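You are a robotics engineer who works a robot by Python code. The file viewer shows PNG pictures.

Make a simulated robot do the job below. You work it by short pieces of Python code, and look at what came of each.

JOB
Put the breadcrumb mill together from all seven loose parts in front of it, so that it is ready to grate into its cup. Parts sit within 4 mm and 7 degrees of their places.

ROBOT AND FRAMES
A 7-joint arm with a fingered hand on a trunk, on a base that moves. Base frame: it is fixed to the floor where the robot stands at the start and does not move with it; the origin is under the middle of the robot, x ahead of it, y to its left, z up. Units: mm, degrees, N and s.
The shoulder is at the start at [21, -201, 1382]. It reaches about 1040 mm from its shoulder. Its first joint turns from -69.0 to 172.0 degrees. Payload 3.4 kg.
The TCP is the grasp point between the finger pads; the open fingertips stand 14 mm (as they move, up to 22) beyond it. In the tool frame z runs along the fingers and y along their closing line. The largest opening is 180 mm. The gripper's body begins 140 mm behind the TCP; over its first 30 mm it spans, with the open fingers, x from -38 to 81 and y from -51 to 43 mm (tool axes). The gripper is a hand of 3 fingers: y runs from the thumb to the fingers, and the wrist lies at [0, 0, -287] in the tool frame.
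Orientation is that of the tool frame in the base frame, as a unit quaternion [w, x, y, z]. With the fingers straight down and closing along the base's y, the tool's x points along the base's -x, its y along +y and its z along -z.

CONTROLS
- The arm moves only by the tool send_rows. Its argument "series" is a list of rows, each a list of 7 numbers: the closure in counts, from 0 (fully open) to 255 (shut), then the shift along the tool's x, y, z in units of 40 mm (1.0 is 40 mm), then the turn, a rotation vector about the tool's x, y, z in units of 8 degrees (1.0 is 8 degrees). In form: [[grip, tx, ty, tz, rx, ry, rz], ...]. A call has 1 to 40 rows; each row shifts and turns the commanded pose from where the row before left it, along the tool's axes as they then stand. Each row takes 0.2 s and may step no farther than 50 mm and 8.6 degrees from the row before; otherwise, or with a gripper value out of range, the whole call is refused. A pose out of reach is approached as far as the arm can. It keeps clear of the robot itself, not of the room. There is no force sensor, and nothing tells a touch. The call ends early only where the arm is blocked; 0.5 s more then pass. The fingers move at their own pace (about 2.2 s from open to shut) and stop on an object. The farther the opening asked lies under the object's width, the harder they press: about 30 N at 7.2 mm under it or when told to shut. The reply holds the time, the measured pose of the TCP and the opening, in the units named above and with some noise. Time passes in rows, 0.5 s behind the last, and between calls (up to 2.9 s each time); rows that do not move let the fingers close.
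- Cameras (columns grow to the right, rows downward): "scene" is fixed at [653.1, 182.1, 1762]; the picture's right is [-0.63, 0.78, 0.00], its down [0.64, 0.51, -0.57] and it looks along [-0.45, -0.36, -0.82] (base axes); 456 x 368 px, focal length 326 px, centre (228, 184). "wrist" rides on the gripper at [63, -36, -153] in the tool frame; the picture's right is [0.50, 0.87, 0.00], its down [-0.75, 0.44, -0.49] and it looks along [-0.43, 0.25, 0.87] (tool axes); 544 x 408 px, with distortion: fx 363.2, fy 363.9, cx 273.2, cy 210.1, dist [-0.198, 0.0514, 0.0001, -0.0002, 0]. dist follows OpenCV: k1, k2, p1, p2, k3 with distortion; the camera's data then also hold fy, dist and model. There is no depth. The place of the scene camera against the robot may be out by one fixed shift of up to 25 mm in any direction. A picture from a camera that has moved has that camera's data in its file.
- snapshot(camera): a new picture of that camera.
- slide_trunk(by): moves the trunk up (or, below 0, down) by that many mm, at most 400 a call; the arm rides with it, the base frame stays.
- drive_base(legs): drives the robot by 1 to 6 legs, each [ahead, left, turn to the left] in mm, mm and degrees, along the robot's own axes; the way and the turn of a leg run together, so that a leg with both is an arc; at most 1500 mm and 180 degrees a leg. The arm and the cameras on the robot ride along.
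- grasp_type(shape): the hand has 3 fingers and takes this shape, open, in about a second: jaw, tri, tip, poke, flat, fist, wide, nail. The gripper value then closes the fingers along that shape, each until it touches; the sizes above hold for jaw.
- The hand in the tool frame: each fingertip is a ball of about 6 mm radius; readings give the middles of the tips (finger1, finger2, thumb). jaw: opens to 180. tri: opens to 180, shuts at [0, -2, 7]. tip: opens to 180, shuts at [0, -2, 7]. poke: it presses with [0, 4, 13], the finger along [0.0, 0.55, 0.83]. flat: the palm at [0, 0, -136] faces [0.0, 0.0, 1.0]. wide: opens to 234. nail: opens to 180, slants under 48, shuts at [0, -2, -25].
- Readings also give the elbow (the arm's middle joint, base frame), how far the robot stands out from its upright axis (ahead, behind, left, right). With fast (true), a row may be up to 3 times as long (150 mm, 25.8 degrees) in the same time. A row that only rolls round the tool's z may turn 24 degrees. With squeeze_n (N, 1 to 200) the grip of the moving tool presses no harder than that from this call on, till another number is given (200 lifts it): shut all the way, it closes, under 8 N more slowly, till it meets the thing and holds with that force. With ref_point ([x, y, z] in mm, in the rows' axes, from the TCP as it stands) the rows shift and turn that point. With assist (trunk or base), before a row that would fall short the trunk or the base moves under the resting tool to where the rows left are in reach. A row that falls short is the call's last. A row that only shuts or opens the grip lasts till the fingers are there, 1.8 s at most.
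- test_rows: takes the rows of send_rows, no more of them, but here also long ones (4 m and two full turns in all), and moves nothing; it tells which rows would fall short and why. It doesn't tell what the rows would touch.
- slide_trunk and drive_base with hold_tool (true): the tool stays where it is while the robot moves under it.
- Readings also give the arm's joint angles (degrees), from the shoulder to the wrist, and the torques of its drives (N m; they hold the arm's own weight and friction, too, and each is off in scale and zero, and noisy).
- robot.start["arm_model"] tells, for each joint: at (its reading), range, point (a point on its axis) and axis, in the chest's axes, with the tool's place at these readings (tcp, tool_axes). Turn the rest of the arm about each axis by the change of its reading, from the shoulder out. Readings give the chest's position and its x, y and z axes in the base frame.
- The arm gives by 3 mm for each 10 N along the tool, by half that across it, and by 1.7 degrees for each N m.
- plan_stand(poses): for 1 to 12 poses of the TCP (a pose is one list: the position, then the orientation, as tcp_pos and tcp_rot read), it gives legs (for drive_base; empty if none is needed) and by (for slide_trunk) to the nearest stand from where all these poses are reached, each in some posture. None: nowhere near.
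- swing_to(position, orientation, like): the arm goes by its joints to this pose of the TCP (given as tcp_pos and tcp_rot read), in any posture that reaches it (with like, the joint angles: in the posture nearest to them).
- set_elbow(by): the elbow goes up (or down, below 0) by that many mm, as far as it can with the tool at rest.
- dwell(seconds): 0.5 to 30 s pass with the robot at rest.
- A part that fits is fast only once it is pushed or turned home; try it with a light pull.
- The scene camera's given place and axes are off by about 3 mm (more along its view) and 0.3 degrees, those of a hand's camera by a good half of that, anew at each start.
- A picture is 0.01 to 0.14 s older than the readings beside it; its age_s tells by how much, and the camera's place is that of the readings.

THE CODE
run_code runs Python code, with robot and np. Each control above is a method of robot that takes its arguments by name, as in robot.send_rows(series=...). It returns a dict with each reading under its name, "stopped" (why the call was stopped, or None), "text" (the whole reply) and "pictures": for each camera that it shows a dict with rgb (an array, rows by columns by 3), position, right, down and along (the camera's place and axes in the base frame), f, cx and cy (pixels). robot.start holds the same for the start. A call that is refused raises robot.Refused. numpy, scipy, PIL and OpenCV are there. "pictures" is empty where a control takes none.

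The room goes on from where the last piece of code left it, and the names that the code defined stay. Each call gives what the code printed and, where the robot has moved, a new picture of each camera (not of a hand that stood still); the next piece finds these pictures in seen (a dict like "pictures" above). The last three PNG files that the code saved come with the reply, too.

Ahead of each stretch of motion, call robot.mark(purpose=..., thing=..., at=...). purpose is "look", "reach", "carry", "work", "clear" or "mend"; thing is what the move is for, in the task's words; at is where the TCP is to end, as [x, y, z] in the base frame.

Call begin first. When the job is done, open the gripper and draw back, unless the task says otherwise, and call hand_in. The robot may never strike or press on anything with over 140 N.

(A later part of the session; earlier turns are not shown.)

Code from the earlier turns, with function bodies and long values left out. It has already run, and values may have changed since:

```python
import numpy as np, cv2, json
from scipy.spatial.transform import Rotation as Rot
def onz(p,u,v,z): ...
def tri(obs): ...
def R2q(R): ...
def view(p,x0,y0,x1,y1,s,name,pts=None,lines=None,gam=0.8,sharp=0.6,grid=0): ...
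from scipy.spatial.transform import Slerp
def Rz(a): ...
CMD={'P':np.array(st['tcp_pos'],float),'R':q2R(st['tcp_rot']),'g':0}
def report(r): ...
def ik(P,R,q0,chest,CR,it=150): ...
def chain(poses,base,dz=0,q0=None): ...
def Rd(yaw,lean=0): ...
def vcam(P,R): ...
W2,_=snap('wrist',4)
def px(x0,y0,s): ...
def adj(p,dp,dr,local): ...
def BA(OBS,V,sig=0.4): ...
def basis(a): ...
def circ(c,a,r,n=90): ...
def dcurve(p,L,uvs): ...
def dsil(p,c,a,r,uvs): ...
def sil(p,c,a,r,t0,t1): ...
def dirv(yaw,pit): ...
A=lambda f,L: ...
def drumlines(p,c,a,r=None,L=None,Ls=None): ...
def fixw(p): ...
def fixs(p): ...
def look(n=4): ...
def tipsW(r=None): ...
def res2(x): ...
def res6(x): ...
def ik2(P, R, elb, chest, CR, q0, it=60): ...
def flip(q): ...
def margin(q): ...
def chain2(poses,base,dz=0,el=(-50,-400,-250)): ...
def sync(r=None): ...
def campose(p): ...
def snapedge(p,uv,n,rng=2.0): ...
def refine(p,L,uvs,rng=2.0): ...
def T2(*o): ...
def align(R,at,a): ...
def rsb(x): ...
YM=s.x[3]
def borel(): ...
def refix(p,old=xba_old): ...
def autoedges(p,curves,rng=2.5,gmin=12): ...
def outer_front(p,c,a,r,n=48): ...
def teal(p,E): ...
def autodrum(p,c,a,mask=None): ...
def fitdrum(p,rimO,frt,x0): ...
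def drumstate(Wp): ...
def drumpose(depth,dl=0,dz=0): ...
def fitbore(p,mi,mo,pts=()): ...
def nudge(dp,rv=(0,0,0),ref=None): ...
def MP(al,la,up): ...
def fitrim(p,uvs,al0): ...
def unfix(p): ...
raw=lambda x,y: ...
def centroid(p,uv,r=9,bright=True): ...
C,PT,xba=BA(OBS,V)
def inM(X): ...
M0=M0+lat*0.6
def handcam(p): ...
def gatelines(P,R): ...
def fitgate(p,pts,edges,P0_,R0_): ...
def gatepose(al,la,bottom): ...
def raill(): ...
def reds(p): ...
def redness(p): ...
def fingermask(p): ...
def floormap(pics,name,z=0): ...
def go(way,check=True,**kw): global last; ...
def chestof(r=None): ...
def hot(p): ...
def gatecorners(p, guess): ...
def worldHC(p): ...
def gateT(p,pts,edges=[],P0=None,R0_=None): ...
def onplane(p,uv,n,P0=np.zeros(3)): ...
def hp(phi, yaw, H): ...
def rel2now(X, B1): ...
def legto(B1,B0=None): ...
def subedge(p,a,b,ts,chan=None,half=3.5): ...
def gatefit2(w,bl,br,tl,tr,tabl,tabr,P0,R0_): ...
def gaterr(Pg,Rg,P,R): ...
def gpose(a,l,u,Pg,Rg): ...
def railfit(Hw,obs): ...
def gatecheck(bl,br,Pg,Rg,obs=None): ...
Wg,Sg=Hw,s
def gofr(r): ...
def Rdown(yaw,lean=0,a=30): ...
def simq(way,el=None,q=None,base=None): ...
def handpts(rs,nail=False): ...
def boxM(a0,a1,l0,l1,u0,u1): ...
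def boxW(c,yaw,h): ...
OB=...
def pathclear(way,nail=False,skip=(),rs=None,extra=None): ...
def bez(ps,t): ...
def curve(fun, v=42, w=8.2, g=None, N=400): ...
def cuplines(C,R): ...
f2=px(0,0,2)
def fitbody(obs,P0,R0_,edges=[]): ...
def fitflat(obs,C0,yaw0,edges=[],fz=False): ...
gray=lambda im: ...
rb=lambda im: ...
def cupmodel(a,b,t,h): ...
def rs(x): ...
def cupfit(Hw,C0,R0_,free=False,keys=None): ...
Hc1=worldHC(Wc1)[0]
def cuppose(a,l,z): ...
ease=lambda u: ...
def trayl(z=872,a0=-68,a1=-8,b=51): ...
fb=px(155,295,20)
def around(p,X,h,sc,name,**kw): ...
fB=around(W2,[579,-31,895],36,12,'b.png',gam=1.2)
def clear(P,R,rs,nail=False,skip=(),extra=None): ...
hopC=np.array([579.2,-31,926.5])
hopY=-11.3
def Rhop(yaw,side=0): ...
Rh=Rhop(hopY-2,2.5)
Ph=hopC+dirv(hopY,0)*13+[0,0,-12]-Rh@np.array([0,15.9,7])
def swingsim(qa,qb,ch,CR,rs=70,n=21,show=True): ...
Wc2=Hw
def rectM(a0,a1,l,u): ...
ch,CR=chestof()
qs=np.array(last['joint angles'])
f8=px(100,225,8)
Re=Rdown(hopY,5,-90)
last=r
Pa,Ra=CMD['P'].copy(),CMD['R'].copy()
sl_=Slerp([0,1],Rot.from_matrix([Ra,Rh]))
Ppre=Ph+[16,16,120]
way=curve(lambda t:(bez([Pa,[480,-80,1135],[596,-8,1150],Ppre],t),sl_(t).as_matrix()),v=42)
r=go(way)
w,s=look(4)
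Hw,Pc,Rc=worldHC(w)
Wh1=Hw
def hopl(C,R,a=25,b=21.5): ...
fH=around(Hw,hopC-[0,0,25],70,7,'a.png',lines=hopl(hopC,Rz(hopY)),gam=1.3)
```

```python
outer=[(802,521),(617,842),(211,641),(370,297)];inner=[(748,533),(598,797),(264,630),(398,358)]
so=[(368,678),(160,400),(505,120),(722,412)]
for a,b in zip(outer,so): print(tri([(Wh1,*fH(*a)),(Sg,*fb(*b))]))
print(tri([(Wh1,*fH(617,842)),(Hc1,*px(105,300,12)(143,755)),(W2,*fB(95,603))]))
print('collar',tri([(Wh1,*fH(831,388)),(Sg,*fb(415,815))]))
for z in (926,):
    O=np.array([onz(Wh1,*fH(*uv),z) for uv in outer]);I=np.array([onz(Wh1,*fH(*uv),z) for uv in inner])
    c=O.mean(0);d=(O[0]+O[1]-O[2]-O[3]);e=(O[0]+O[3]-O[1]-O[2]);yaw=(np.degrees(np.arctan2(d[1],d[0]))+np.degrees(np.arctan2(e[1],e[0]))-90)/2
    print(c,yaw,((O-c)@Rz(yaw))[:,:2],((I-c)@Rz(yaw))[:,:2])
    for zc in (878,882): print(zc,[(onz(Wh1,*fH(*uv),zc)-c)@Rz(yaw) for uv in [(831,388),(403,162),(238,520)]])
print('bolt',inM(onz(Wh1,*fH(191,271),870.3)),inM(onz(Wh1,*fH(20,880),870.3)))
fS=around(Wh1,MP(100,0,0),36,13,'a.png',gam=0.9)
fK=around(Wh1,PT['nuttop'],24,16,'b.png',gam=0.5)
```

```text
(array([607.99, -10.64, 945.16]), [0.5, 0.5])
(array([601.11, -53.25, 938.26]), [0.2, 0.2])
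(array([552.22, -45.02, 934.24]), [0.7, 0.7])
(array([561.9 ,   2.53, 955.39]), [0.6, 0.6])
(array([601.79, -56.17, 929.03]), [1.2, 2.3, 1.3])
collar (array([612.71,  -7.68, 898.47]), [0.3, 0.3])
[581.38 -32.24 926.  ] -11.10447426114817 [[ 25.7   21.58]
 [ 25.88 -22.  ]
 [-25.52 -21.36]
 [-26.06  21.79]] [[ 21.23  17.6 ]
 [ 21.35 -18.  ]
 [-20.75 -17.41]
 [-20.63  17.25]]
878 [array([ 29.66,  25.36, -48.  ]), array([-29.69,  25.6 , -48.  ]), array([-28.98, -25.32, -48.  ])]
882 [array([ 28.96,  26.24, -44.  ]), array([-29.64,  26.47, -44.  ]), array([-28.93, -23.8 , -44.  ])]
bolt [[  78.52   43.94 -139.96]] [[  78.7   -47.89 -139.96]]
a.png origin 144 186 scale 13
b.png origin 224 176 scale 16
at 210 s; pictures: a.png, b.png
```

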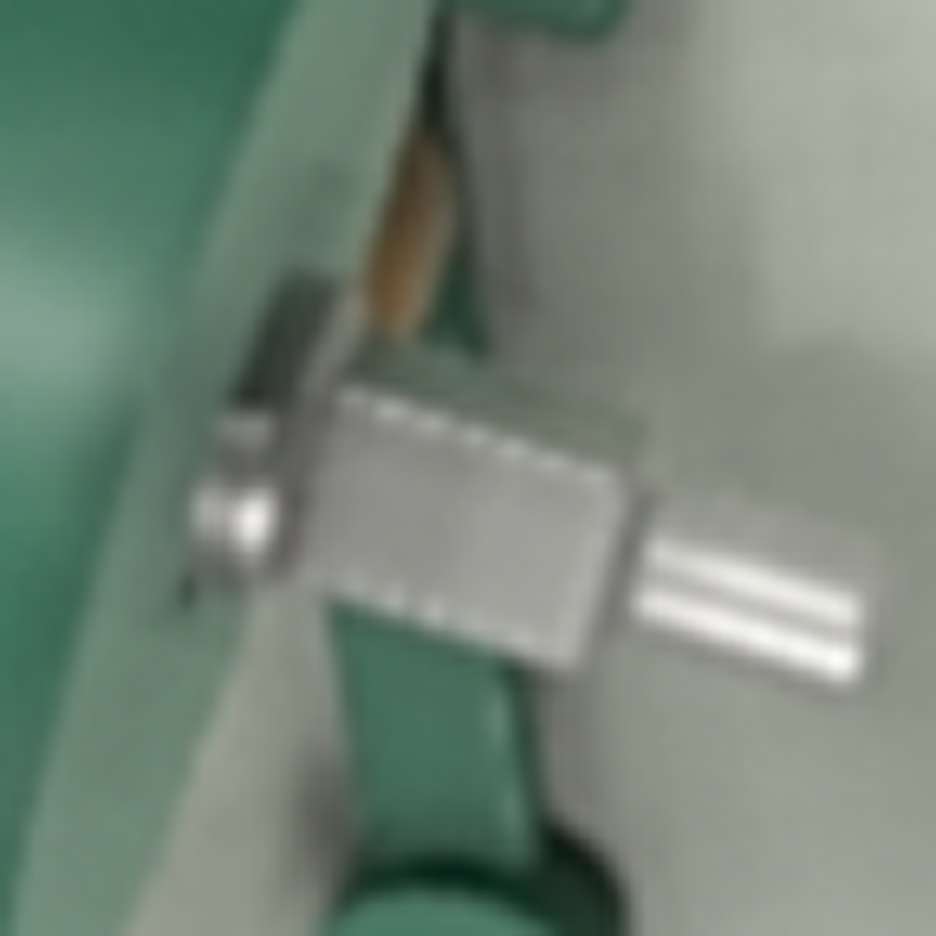

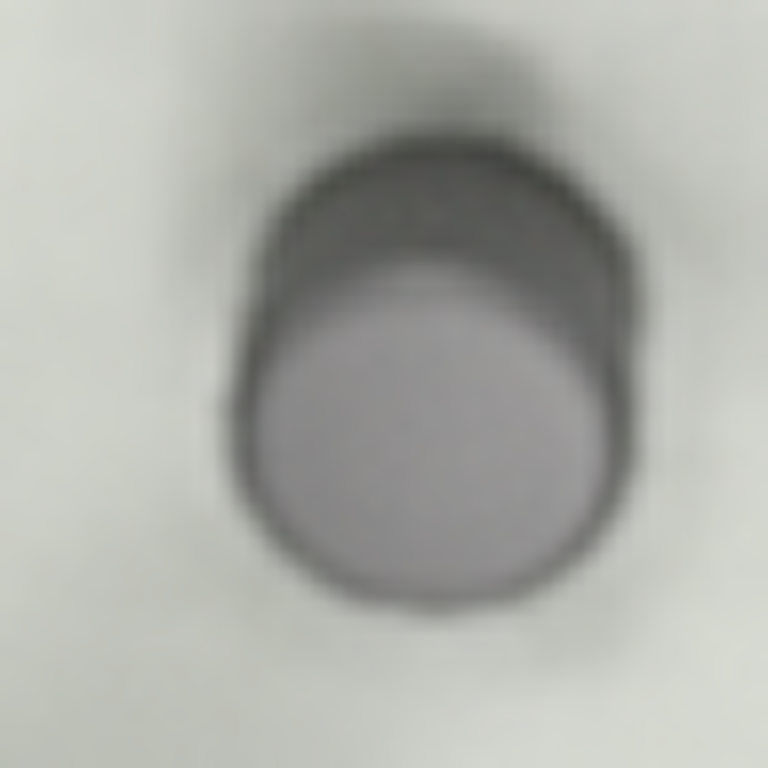

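```python
hopC=np.array([581.2,-31.7,927.5]);hopY=-11.1
OB['hopper']=boxW([581.2,-31.7,893.7],hopY,[25.8,21.7,33.7])
Rh=Rhop(hopY-1.5,1.5)
Ph=hopC+dirv(hopY,0)*13+[0,0,-13]-Rh@np.array([0,16,7])
way=[dict(P=Ph+[8,9,70],R=Rh,v=25),dict(P=Ph+[1,2,28],R=Rh,v=21)]
print(pathclear(way+[dict(P=Ph,R=Rh)]))
r=go(way)
w,s=look(1);w,s=look(4);Hw,Pc,Rc=worldHC(w);Wh2=Hw
view(Hw,0,0,544,408,2,'w.png',lines=hopl(hopC,Rz(hopY),25.8,21.7),pts=tipsW(),gam=1.1)
print((tipsW()-hopC)@Rz(hopY))
```

```text
{'barrel': (10, 6), 'hopper': (11, 6), 'chute': (15, 6), 'shaft': (20, 6), 'post': (23, 6)}
t 212.2 stopped None | tcp [580.7 -27.8 947.1] err [ 1.32  0.73 -2.4 ] roterr [-0.11  0.17 -0.23] w 81.9
 tips [[41.4, 23.0, 6.5], [-41.2, 23.1, 7.3], [-0.2, -47.7, 7.1]] 
 q [70.6, 27.2, -79.7, 74.7, 72.0, -88.0, 61.0] tau [24.11, 1.6, 10.04, 2.72, -1.0, 0.13, 0.19] elbow [270.8, -212.8, 1266.2] base [-104.2, 124.7, 1.7] chest [-93.2, 119.0, 1380.5]
[[ 22.97  44.22  11.86]
 [ 20.59 -38.34  13.43]
 [-48.95   4.76  12.63]]
at 212 s; pictures: scene, wrist, w.png
```

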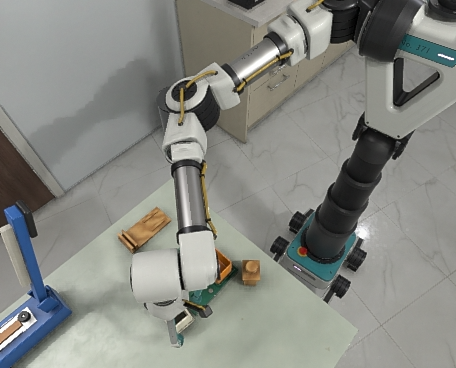

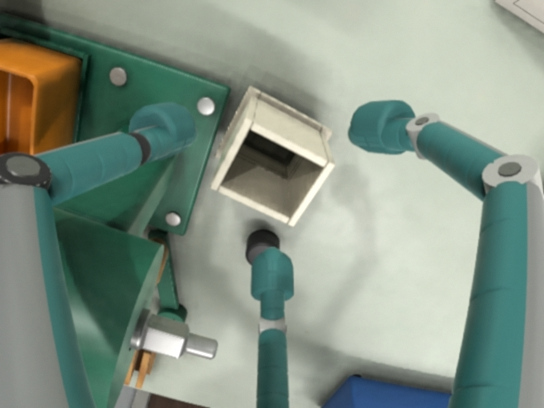

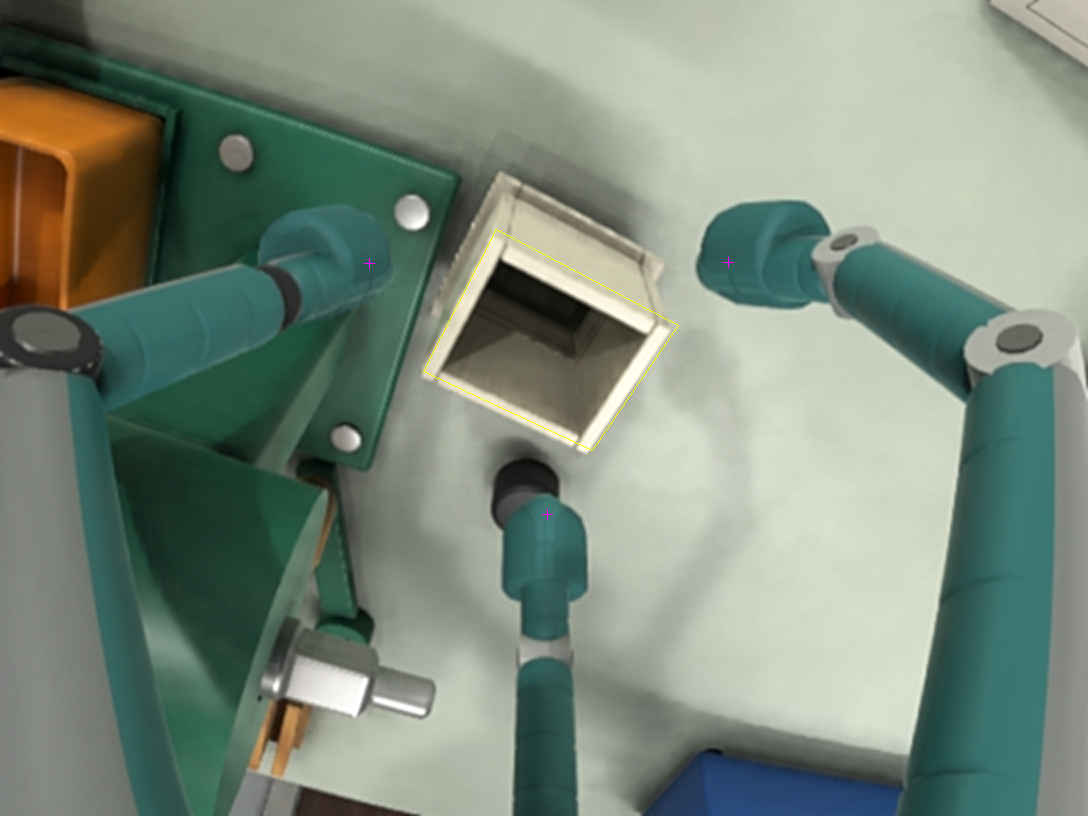

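```python
fH2=around(Wh2,hopC-[0,0,20],80,6,'a.png',gam=1.4)
fS2=around(Wh2,MP(100,0,0),52,10,'b.png',gam=1.0)
```

```text
a.png origin 194 78 scale 6
b.png origin 118 284 scale 10
at 212 s; pictures: a.png, b.png
```

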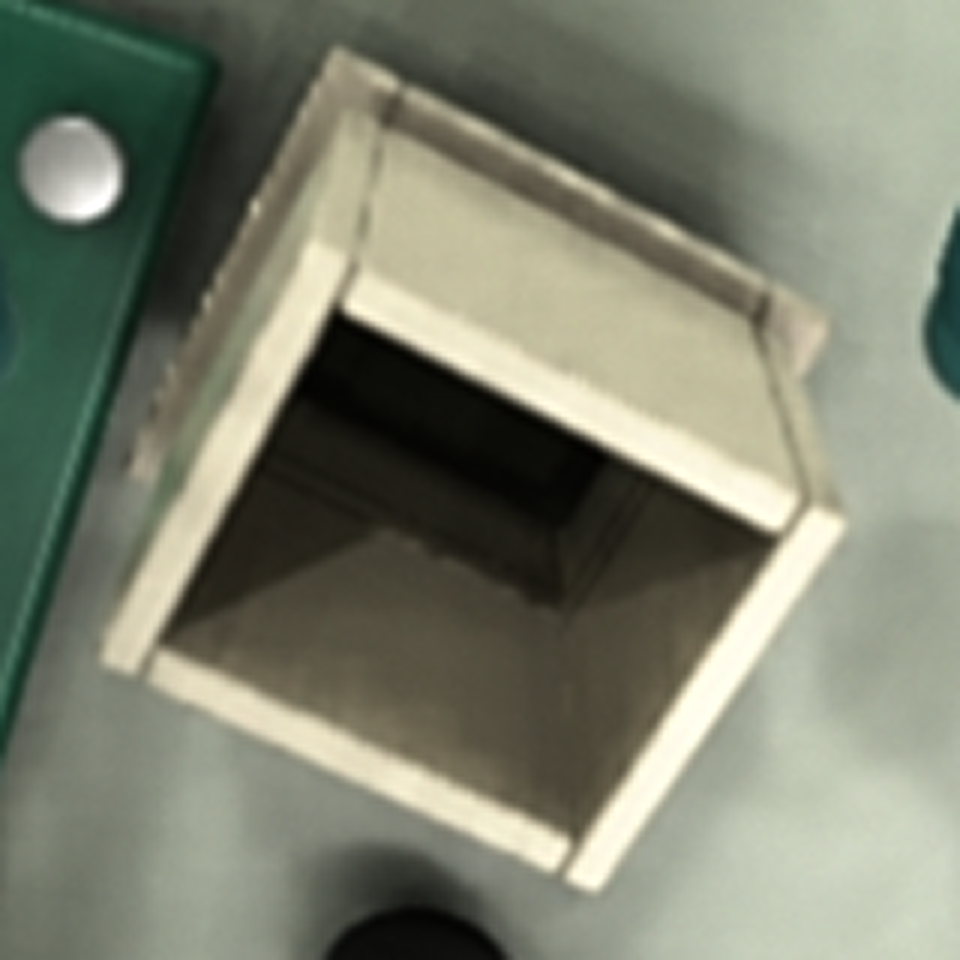

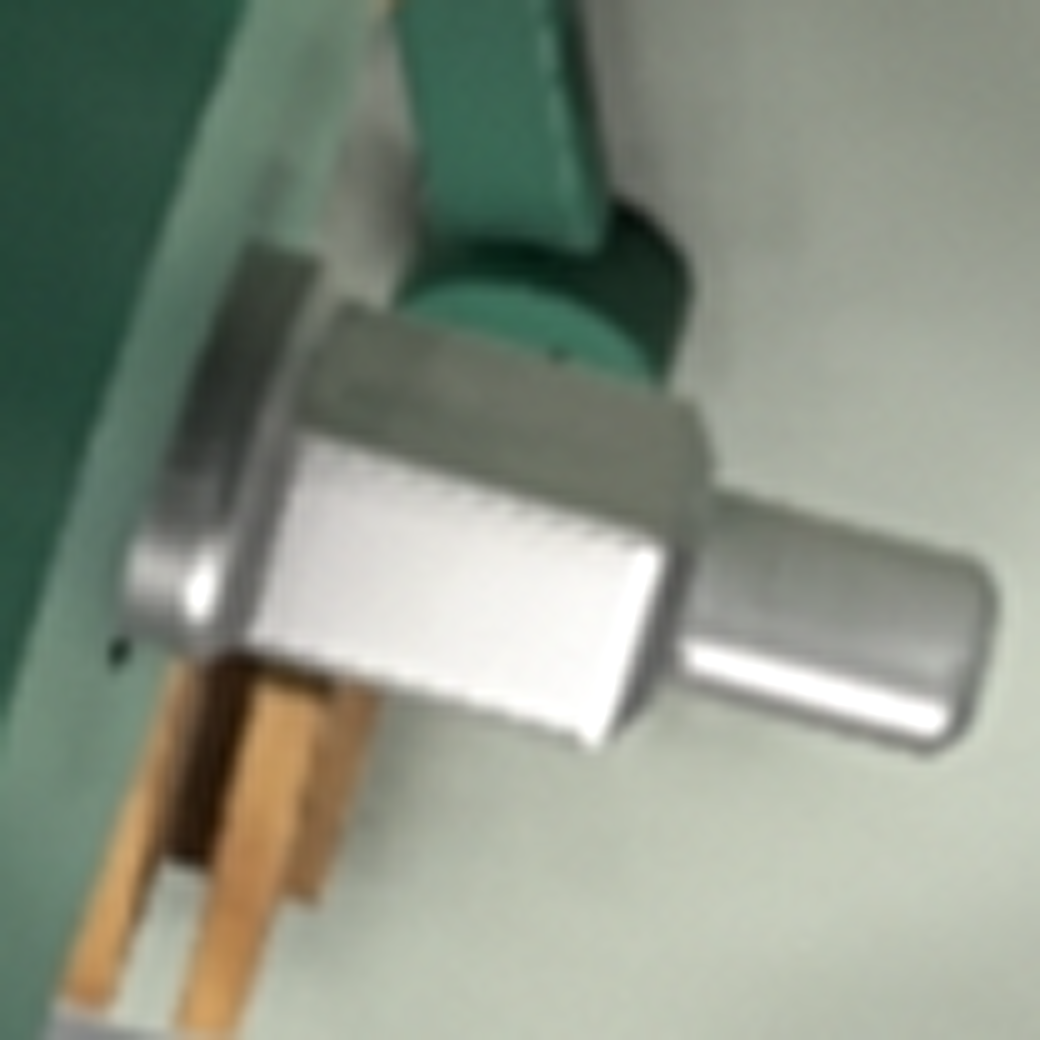

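```python
outer2=[(849,517),(597,895),(100,657),(313,237)];inner2=[(782,535),(572,842),(160,645),(340,308)]
sg4=[(1,1),(1,-1),(-1,-1),(-1,1)]
for z in (925,927,929):
    for W_,f_,ou,inn in ((Wh1,fH,outer,inner),(Wh2,fH2,outer2,inner2)):
        O=np.array([onz(W_,*f_(*uv),z) for uv in ou]);I=np.array([onz(W_,*f_(*uv),z) for uv in inn])
        c=O.mean(0);d=(O[0]+O[1]-O[2]-O[3]);e=(O[0]+O[3]-O[1]-O[2]);yaw=(np.degrees(np.arctan2(d[1],d[0]))+np.degrees(np.arctan2(e[1],e[0]))-90)/2
        print(z,c,round(yaw,2),np.abs((O-c)@Rz(yaw))[:,:2].mean(0),np.abs((I-c)@Rz(yaw))[:,:2].mean(0))
print('bolts',inM(onz(Wh2,*f2(411,212),870.3)),inM(onz(Wh2,*f2(346,437),870.3)),inM(onz(Wh2,*f2(236,153),870.3)))
```

```text
925 [581.41 -32.61 925.  ] -11.1 [25.89 21.77] [21.07 17.63]
925 [580.54 -34.22 925.  ] -11.02 [25.83 21.97] [21.29 17.89]
927 [581.36 -31.88 927.  ] -11.1 [25.69 21.6 ] [20.91 17.5 ]
927 [580.28 -33.29 927.  ] -11.02 [25.53 21.72] [21.04 17.68]
929 [581.3  -31.14 929.  ] -11.1 [25.5  21.44] [20.75 17.37]
929 [580.02 -32.36 929.  ] -11.02 [25.23 21.46] [20.8  17.47]
bolts [[  77.14   42.55 -139.96]] [[  77.19  -48.27 -139.96]] [[  17.98   42.48 -139.96]]
at 212 s; pictures: none, as the robot has not moved
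```

```python
hopC=np.array([580.3,-33.3,927.]);hopY=-11.05
Rh=Rhop(hopY-0.8,0.8)
Ph=hopC+dirv(hopY,0)*12.5+[0,0,-13]-Rh@np.array([0,16,7])
off=CMD['P']-Pc;print(off);off[2]=1.0
way=[dict(P=Ph+off,R=Rh,n=3),dict(P=Ph+off,R=Rh,g=200,n=1),dict(P=Ph+off,R=Rh,g=200,n=1)]
r=go(way,squeeze_n=14)
w,s=look(1);w,s=look(3);Hw,Pc,Rc=worldHC(w)
view(Hw,150,70,400,300,4,'w.png',lines=hopl(hopC,Rz(hopY),25.6,21.65),pts=tipsW(),gam=1.1)
print((Pc+np.array(last['fingertips'])@Rc.T-hopC)@Rz(hopY))
```

```text
[ 0.26 -0.22  2.61]
t 214.6 stopped None | tcp [576.  -33.3 920. ] err [-1.19 -0.76 -2.  ] roterr [-0.02 -0.08  0.08] w 45.7
 tips [[25.5, 13.1, 7.2], [-24.3, 11.9, 6.3], [0.3, -24.1, 5.9]] 
 q [69.0, 27.9, -81.2, 74.4, 71.7, -84.5, 59.4] tau [24.53, 1.51, 9.72, 2.58, -0.88, 0.06, 0.15] elbow [264.0, -217.4, 1257.9] base [-104.2, 124.7, 1.7] chest [-93.1, 118.8, 1381.2]
[[  8.9   25.31 -13.09]
 [  7.05 -24.45 -11.5 ]
 [-28.63   0.61 -11.5 ]]
at 215 s; pictures: scene, wrist, w.png
```

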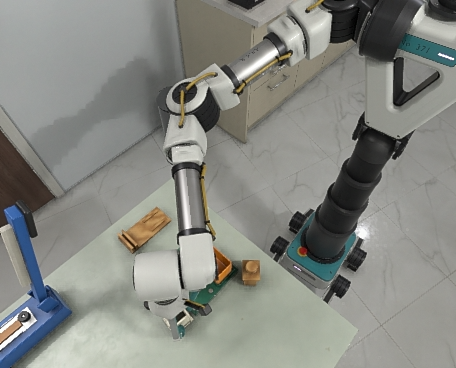

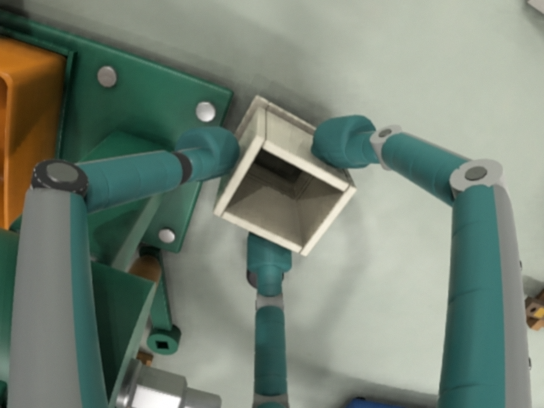

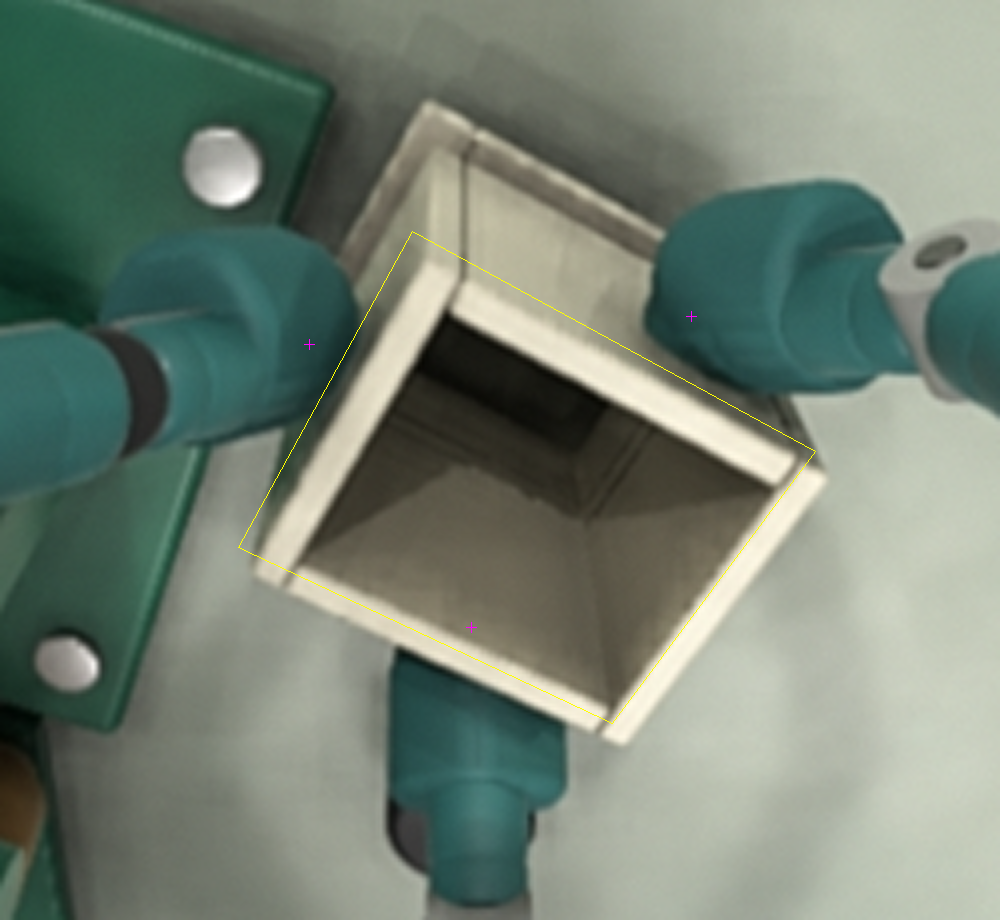

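```python
HA,HB,HAi,HBi,HH=25.6,21.65,21.0,17.6,67.0
f4=px(150,70,4)
def hopfit(Hw,ou,inn,C0,R0_,col=None):
    obs=[(Hw,(a*HA,b*HB,0),uv) for (a,b),uv in zip(sg4,ou)]+[(Hw,(a*HAi,b*HBi,0),uv) for (a,b),uv in zip(sg4,inn)]
    if col: obs+=[(Hw,X,uv) for X,uv in col]
    C,R=fitbody(obs,C0,R0_);print(C,Rot.from_matrix(R).as_euler('ZYX',degrees=True));return C,R
# collar corner in the hopper's frame, from the two views on the table
cc1=tri([(Wh1,*fH(403,162)),(Wh2,*fH2(335,45))]);print(cc1)
for zc in (876,878,880,882): print(zc,[(onz(Wh2,*fH2(*uv),zc)-hopC)@Rz(hopY) for uv in [(831,322),(335,45),(125,470)]])
ou=[f4(827,481),f4(622,745),f4(252,571),f4(427,255)];inn=[f4(778,488),f4(608,709),f4(298,567),f4(449,313)]
Ch,Rhh=hopfit(Hw,ou,inn,hopC,Rz(hopY),[((-29.5,25.4,-48.5),f4(428,98))])
hT=Rc.T@(Ch-Pc);hR=Rc.T@Rhh
def hoppose(a,l,ub):
    R=Rz(YM)@hR.T
    return dict(P=MP(a,l,ub+HH)-R@hT,R=R)
t=hoppose(39.7,0,57+10)
Pa,Ra=CMD['P'].copy(),CMD['R'].copy();sl_=Slerp([0,1],Rot.from_matrix([Ra,t['R']]))
P1=Pa+[13,12,45];P2=Pa+[16,16,170]
way=[dict(P=Pa+[3,3,12],R=Ra,n=1),dict(P=P1,R=Ra,n=2),dict(P=P2,R=Ra,n=4)]+curve(lambda u:(bez([P2,P2+[0,0,75],t['P']+[15,8,32],t['P']],u),sl_(u).as_matrix()),v=28)
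ex=np.array([np.r_[hT+hR@np.array([a*x,b*y,z]),1] for a,b in sg4+[(1,0),(0,1),(-1,0),(0,-1)] for x,y,z in[(29.5,25.4,-48),(24,20,-67),(25.6,21.7,0)]])
print(t['P'],len(way),pathclear(way,rs=[28,28,24],extra=ex,skip=('hopper','table')))
```

```text
(array([556.33,  -4.8 , 865.06]), [0.7, 0.7])
876 [array([ 29.93,  24.29, -51.  ]), array([-29.37,  25.1 , -51.  ]), array([-28.91, -27.19, -51.  ])]
878 [array([ 29.33,  24.74, -49.  ]), array([-29.43,  25.54, -49.  ]), array([-28.98, -26.28, -49.  ])]
880 [array([ 28.73,  25.18, -47.  ]), array([-29.5 ,  25.98, -47.  ]), array([-29.06, -25.37, -47.  ])]
882 [array([ 28.12,  25.63, -45.  ]), array([-29.57,  26.41, -45.  ]), array([-29.13, -24.46, -45.  ])]
res [ 0.6 -0.5  0.   0.2 -0.9  0.3  0.3  1.  -0.5  0.2  0.1 -0.1  0.3 -1.  -0.2 -0.3  0.1  0.1]
[582.36 -34.85 929.3 ] [-11.49   0.9    0.46]
[ 486.05  -63.55 1136.29] 9 {'chute': (9, 12), 'barrel': (10, 0), 'tab': (16, 12), 'plate': (16, 0), 'shaft': (23, 3)}
at 215 s; pictures: none, as the robot has not moved
```

```python
t=hoppose(39.7,0,57+12)
way=[dict(P=Pa+[3,3,12],R=Ra,n=1),dict(P=P1,R=Ra,n=2),dict(P=P2,R=Ra,n=4)]+curve(lambda u:(bez([P2,P2+[0,0,80],t['P']+[15,8,32],t['P']],u),sl_(u).as_matrix()),v=28)
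robot.mark(purpose='carry',thing='hopper',at=[float(x) for x in t['P']-[0,0,27]])
r=go(way)
w,s=look(1);w,s=look(4);Hw,Pc,Rc=worldHC(w);Wh3=Hw
chl=[rectM(11.6,67.5,24.3,57),rectM(15.2,64.4,20.9,57)]
view(Hw,150,50,400,300,4,'w.png',lines=hopl(Pc+Rc@hT,Rc@hR,HA,HB)+chl,gam=0.9)
view(Hw,190,55,340,185,7,'a.png',gam=0.7)
```

```text
t 217.9 stopped None | tcp [ 485.   -63.1 1134.6] err [-1.05  0.45 -3.69] roterr [ 0.07  0.05 -0.23] w 44.4
 tips [[26.4, 14.8, 6.9], [-25.5, 15.4, 6.1], [-0.2, -22.5, 6.4]] 
 q [85.3, 44.7, -76.4, 106.2, 87.9, -101.6, 66.5] tau [20.61, 0.23, 11.14, 0.16, -0.81, -0.03, 0.1] elbow [230.1, -315.5, 1360.2] base [-104.2, 124.7, 1.7] chest [-94.6, 118.6, 1374.6]
at 218 s; pictures: scene, wrist, w.png, a.png
```

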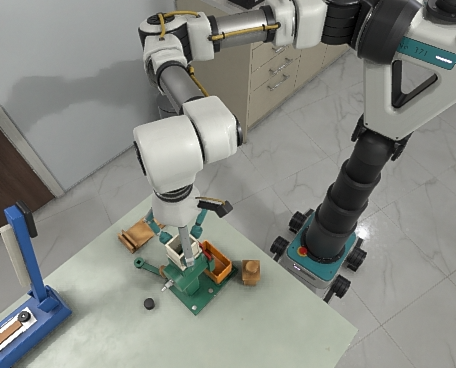

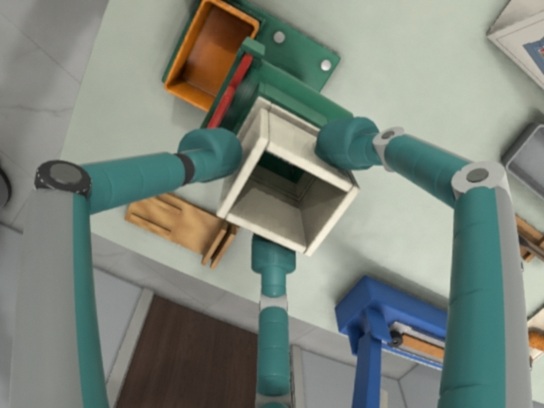

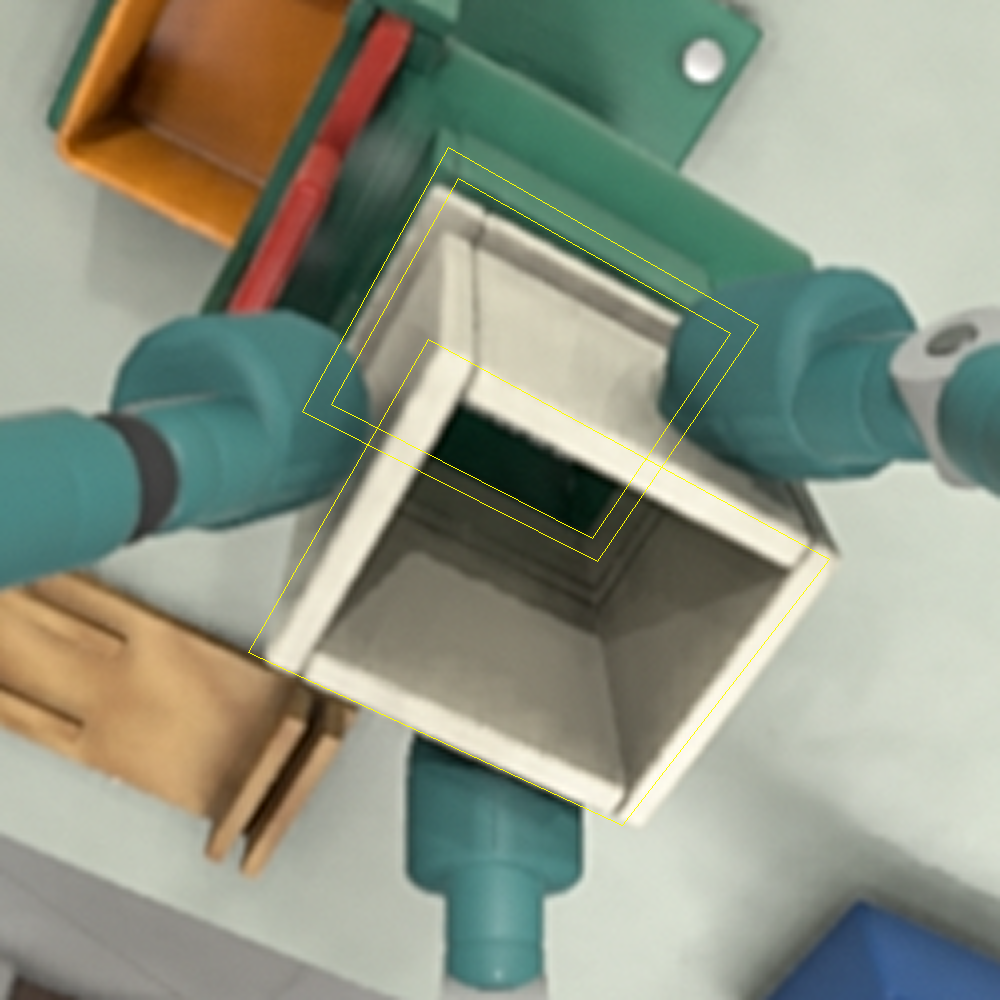

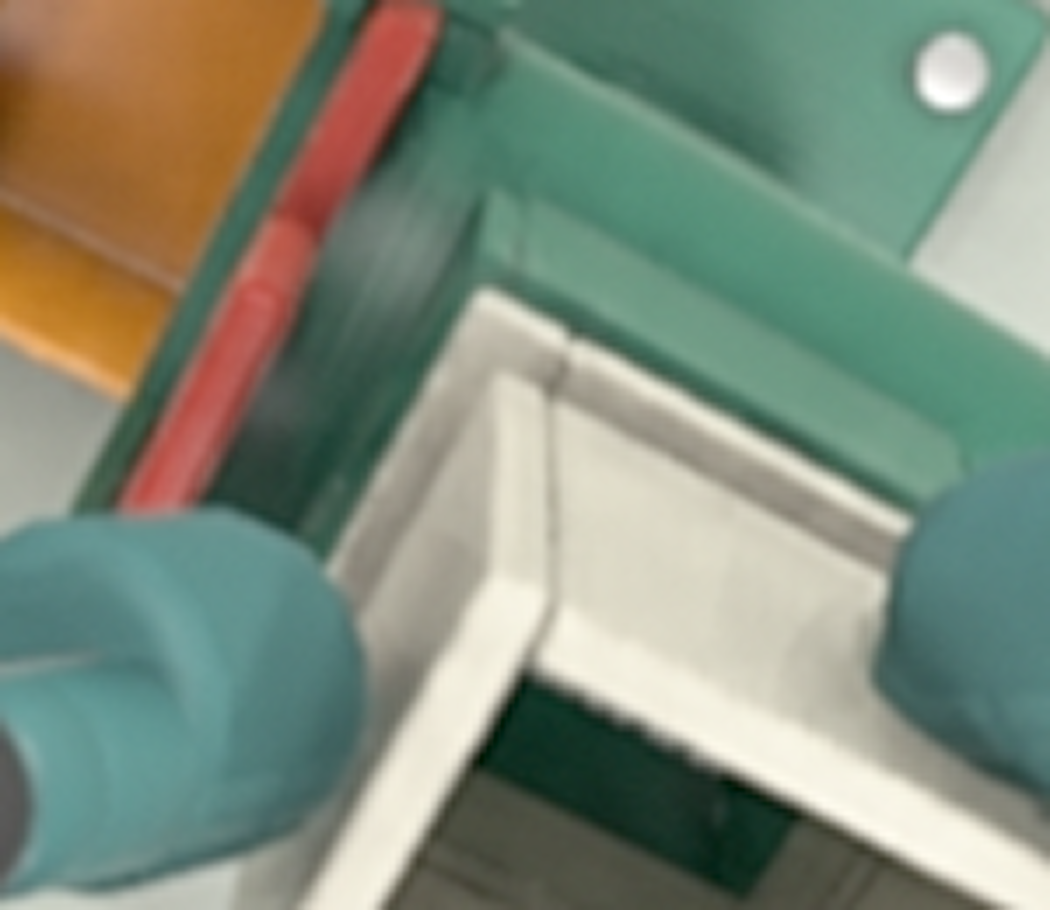

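```python
f4=px(150,50,4);f7=px(190,55,7)
ou=[f4(840,556),f4(636,828),f4(266,660),f4(443,353)];inn=[f4(790,568),f4(622,792),f4(313,652),f4(466,400)]
Ch,Rhh=hopfit(Hw,ou,inn,Pc+Rc@hT,Rc@hR,[((-29.3,25.4,-48.5),f7(484,286))])
print('bottom centre',inM(Ch+Rhh@np.array([0,0,-HH])),'rim',inM(Ch),'cam',inM(Hw['position']))
zt=M0[2]+57
print('chute top edge',[inM(onz(Hw,*f7(*uv),zt))[0][:2] for uv in [(472,250),(520,277),(720,391),(920,503),(330,497),(400,370)]])
print('chute wall foot',[inM(onz(Hw,*f7(*uv),M0[2]+24.5))[0][:2] for uv in [(493,183),(528,195),(955,438)]])
print('bolt',inM(onz(Hw,*f7(952,72),870.3)))
view(Hw,235,70,335,150,10,'a.png',gam=0.6,sharp=1.0)
```

```text
res [ 0.4  1.1  0.2 -0.4 -0.4  0.2  0.2 -1.2 -0.3  0.6  0.3 -0.5  0.6 -0.2 -0.6  0.1 -0.4  0.3]
[ 493.34  -65.83 1142.86] [-3.58  1.12 -0.07]
bottom centre [[39.05 -0.79 65.62]] rim [[ 40.37  -0.72 132.6 ]] cam [[ -7.04  67.06 275.41]]
chute top edge [array([10.32, 20.92]), array([15.02, 20.88]), array([35.1 , 20.72]), array([55.88, 20.92]), array([ 9.87, -4.63]), array([9.9 , 8.61])]
chute wall foot [array([11.5 , 20.83]), array([15.03, 21.47]), array([64.57, 21.67])]
bolt [[  78.02   42.56 -139.96]]
at 218 s; pictures: a.png
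```

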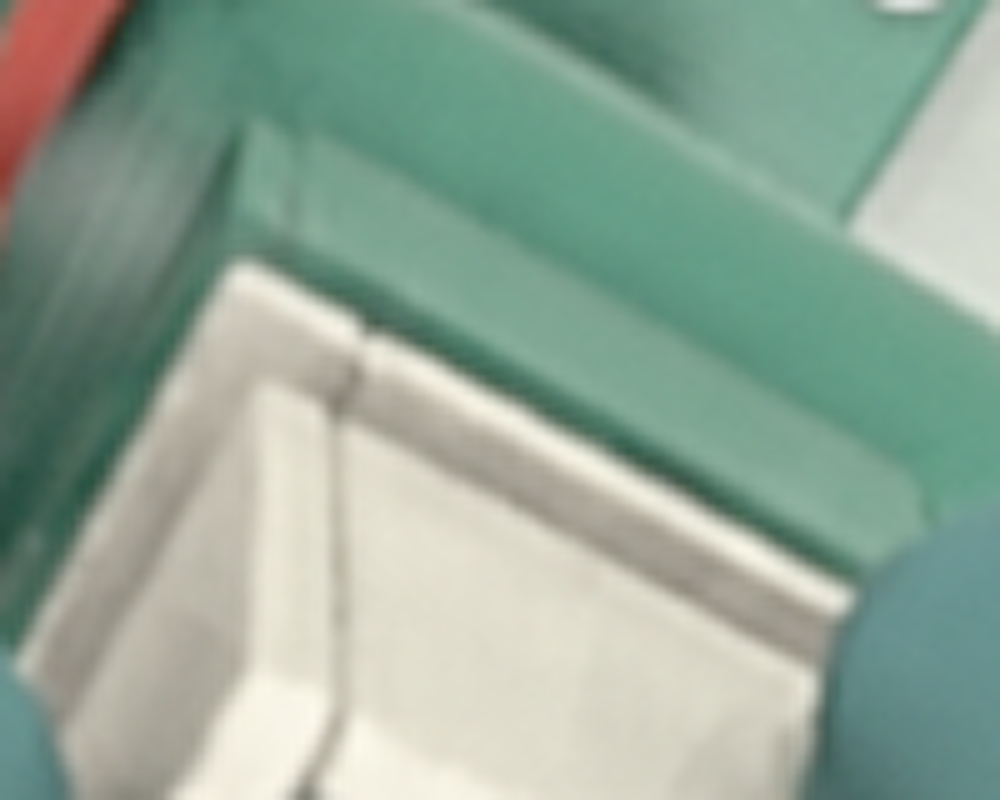

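```python
refh=Rc.T@(Ch+Rhh@np.array([0,0,-HH])-Pc)
t1=nudge(Rz(YM)@np.array([0.6,-2.8,-4]),rv=Rz(YM)@np.array([0,-0.7,-0.1]),ref=refh)
r=go([dict(t1,n=2)])
w,s=look(1);w,s=look(4);Hw,Pc,Rc=worldHC(w);Wh3=Hw
view(Hw,190,55,340,185,7,'a.png',gam=0.7)
view(Hw,150,50,400,300,4,'w.png',gam=1.1)
```

```text
t 218.7 stopped None | tcp [ 484.2  -66.3 1132.9] err [-1.55  0.02 -1.29] roterr [ 0.02  0.18 -0.2 ] w 44.4
 tips [[25.1, 14.8, 6.6], [-24.3, 15.3, 7.1], [-0.2, -22.5, 6.4]] 
 q [85.0, 45.3, -76.4, 106.9, 87.4, -101.2, 66.6] tau [20.09, 1.17, 10.99, 0.88, -1.04, 0.17, 0.16] elbow [226.8, -322.8, 1356.0] base [-104.2, 124.7, 1.7] chest [-94.9, 118.5, 1374.6]
at 219 s; pictures: scene, wrist, a.png, w.png
```

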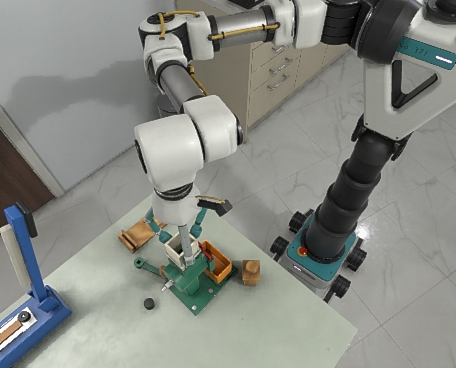

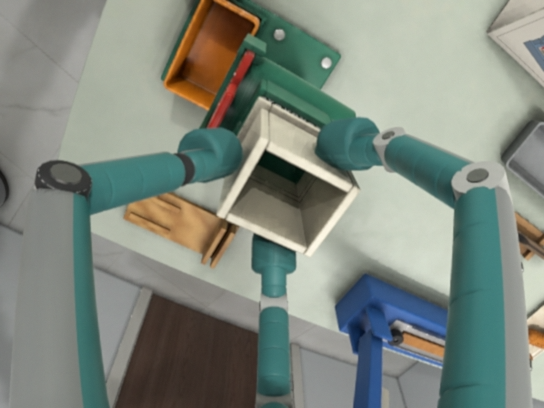

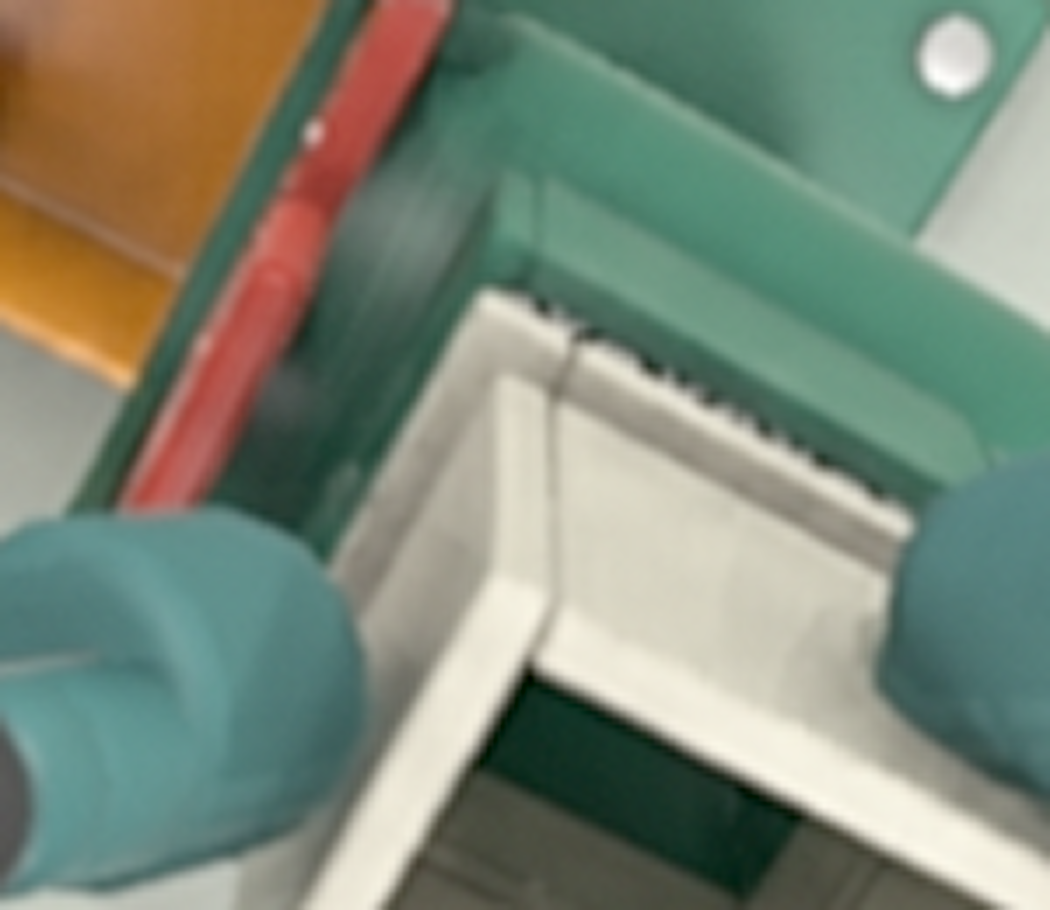

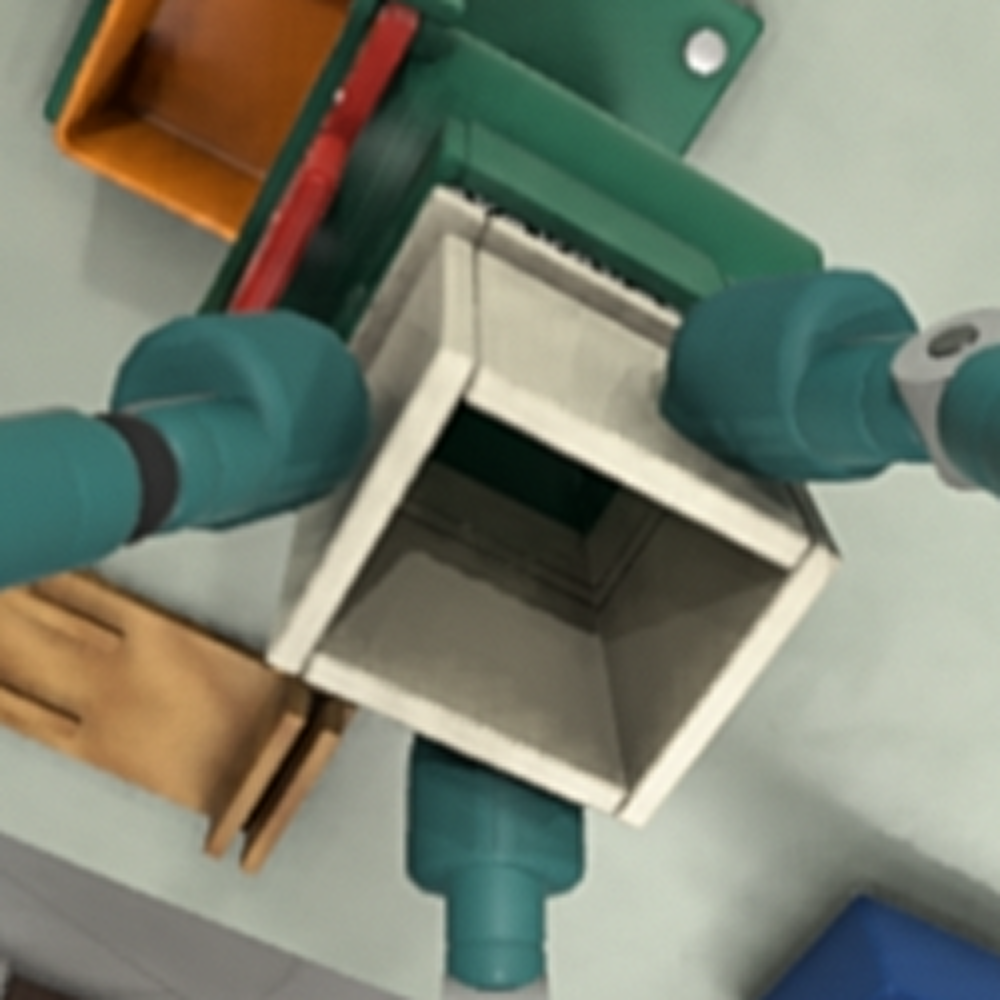

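```python
Ch,Rhh=hopfit(Hw,[f4(840,556),f4(636,828),f4(266,660),f4(444,353)],[f4(790,568),f4(622,792),f4(313,652),f4(467,400)],Ch,Rhh,[((-29.3,25.4,-48.5),f7(486,286))])
print('bottom centre',inM(Ch+Rhh@np.array([0,0,-HH])),'rim',inM(Ch),'cam',inM(Hw['position']))
print('chute outer top edge',[inM(onz(Hw,*f7(*uv),zt))[0][:2] for uv in [(492,226),(540,253),(740,367),(925,473)]])
print('chute inner top edge',[inM(onz(Hw,*f7(*uv),zt))[0][:2] for uv in [(520,288),(700,385),(890,495)]])
print('chute wall foot',[inM(onz(Hw,*f7(*uv),M0[2]+23.8))[0][:2] for uv in [(505,163),(541,177),(972,425)]])
# spigot's inner far-right lower corner, seen through the hopper
X=onplane(Hw,f7(750,897),Rhh[:,2],Ch+Rhh@np.array([0,0,-HH]));print('spigot inner corner',(X-Ch)@Rhh,inM(X))
```

```text
res [ 0.5  1.2  0.1 -0.4 -0.3  0.2  0.1 -1.2 -0.3  0.7  0.3 -0.5  0.7 -0.3 -0.6  0.1 -0.6  0.3]
[ 492.87  -67.47 1140.9 ] [-3.6   0.65 -0.07]
bottom centre [[39.24 -2.47 63.65]] rim [[ 40.01  -2.38 130.64]] cam [[ -8.72  65.35 273.1 ]]
chute outer top edge [array([10.8 , 22.31]), array([15.45, 22.28]), array([35.3 , 22.18]), array([54.42, 22.21])]
chute inner top edge [array([15.45, 18.82]), array([33.12, 19.08]), array([52.83, 18.94])]
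chute wall foot [array([11.92, 21.68]), array([15.6, 22.2]), array([65.49, 22.25])]
spigot inner corner [ 21.51 -16.24 -67.  ] [[ 60.78 -18.67  63.42]]
at 219 s; pictures: none, as the robot has not moved
```

```python
t1=nudge(Rz(YM)@np.array([0.7,0.2,-12]))
r=go([dict(t1,n=4)])
w,s=look(1);w,s=look(3);Hw,Pc,Rc=worldHC(w)
view(Hw,150,50,400,300,4,'w.png',gam=1.0)
```

```text
t 219.9 stopped None | tcp [ 486.8  -65.4 1121.4] err [ 0.34  0.77 -0.79] roterr [ 0.02  0.18 -0.2 ] w 44.5
 tips [[25.1, 14.8, 6.6], [-24.3, 15.3, 7.1], [-0.2, -22.5, 6.4]] 
 q [83.9, 45.2, -76.8, 106.7, 86.3, -100.3, 66.3] tau [20.62, 0.91, 11.13, 0.23, -1.26, 0.3, 0.05] elbow [228.1, -319.7, 1355.1] base [-104.2, 124.7, 1.7] chest [-94.9, 118.7, 1374.6]
at 220 s; pictures: scene, wrist, w.png
```

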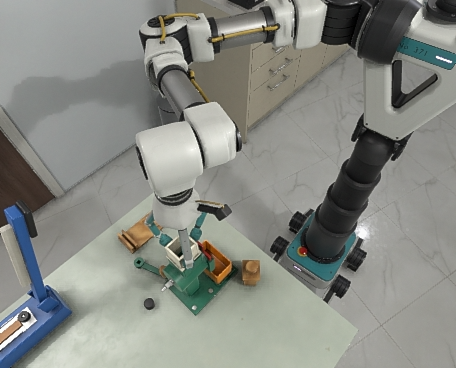

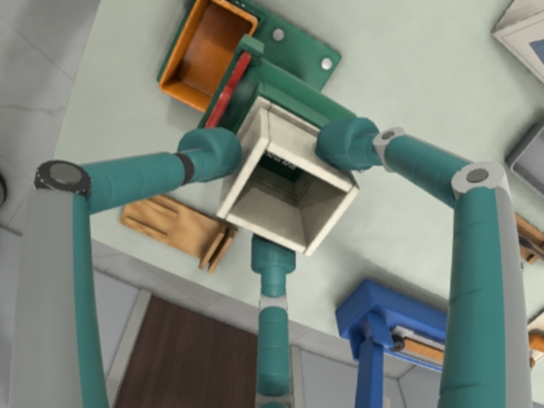

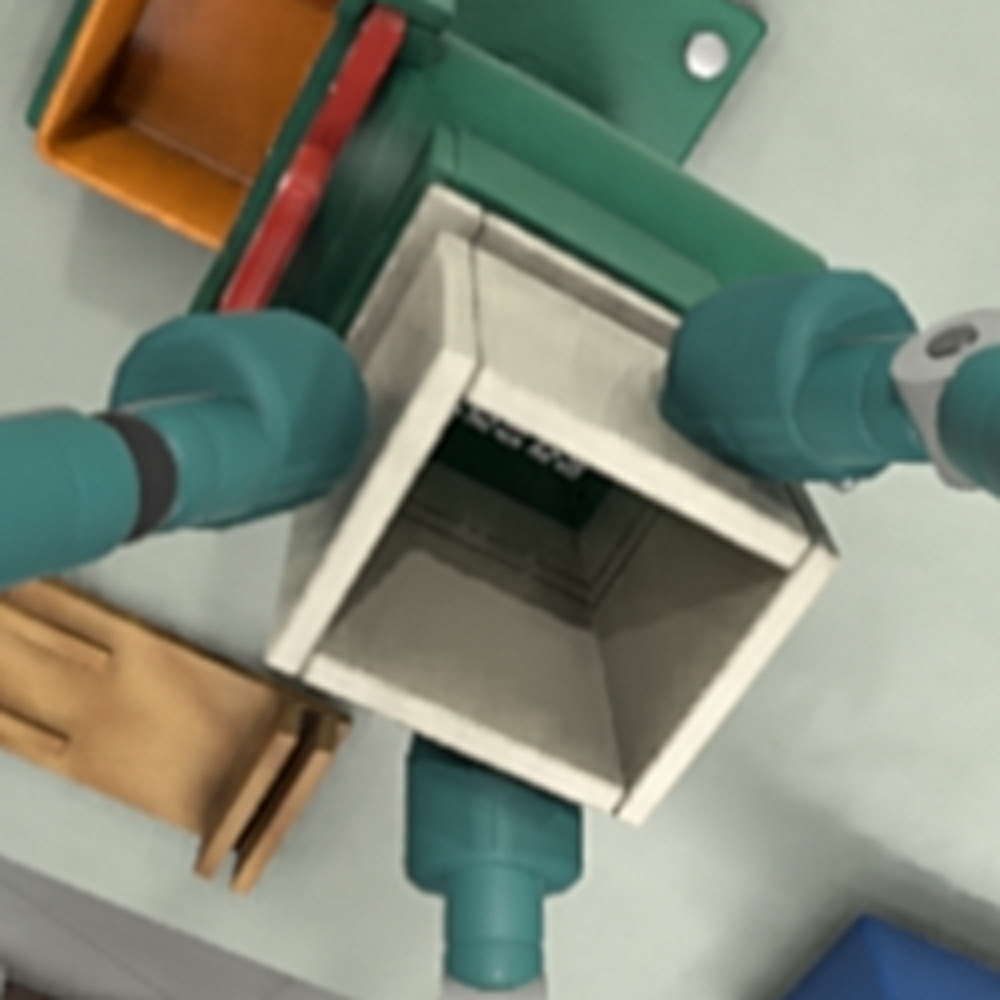

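```python
t1=nudge(Rz(YM)@np.array([-1.0,-0.6,-14.5]))
r=go([dict(t1,n=4)])
w,s=look(1);w,s=look(3);Hw,Pc,Rc=worldHC(w)
view(Hw,150,50,400,300,4,'w.png',gam=1.0)
view(s,165,215,225,285,14,'s.png',gam=0.9)
```

```text
t 221.0 stopped None | tcp [ 485.5  -66.3 1109.8] err [0.08 0.4  2.11] roterr [ 0.18  0.18 -0.12] w 44.4
 tips [[25.1, 14.8, 6.6], [-24.3, 15.3, 7.1], [-0.2, -22.5, 6.4]] 
 q [82.8, 45.6, -77.2, 107.3, 85.1, -99.3, 66.4] tau [17.92, 1.16, 10.08, 0.97, -0.65, 0.0, 0.09] elbow [226.1, -320.6, 1344.0] base [-104.1, 124.7, 1.7] chest [-94.6, 118.9, 1374.5]
at 221 s; pictures: scene, wrist, w.png, s.png
```

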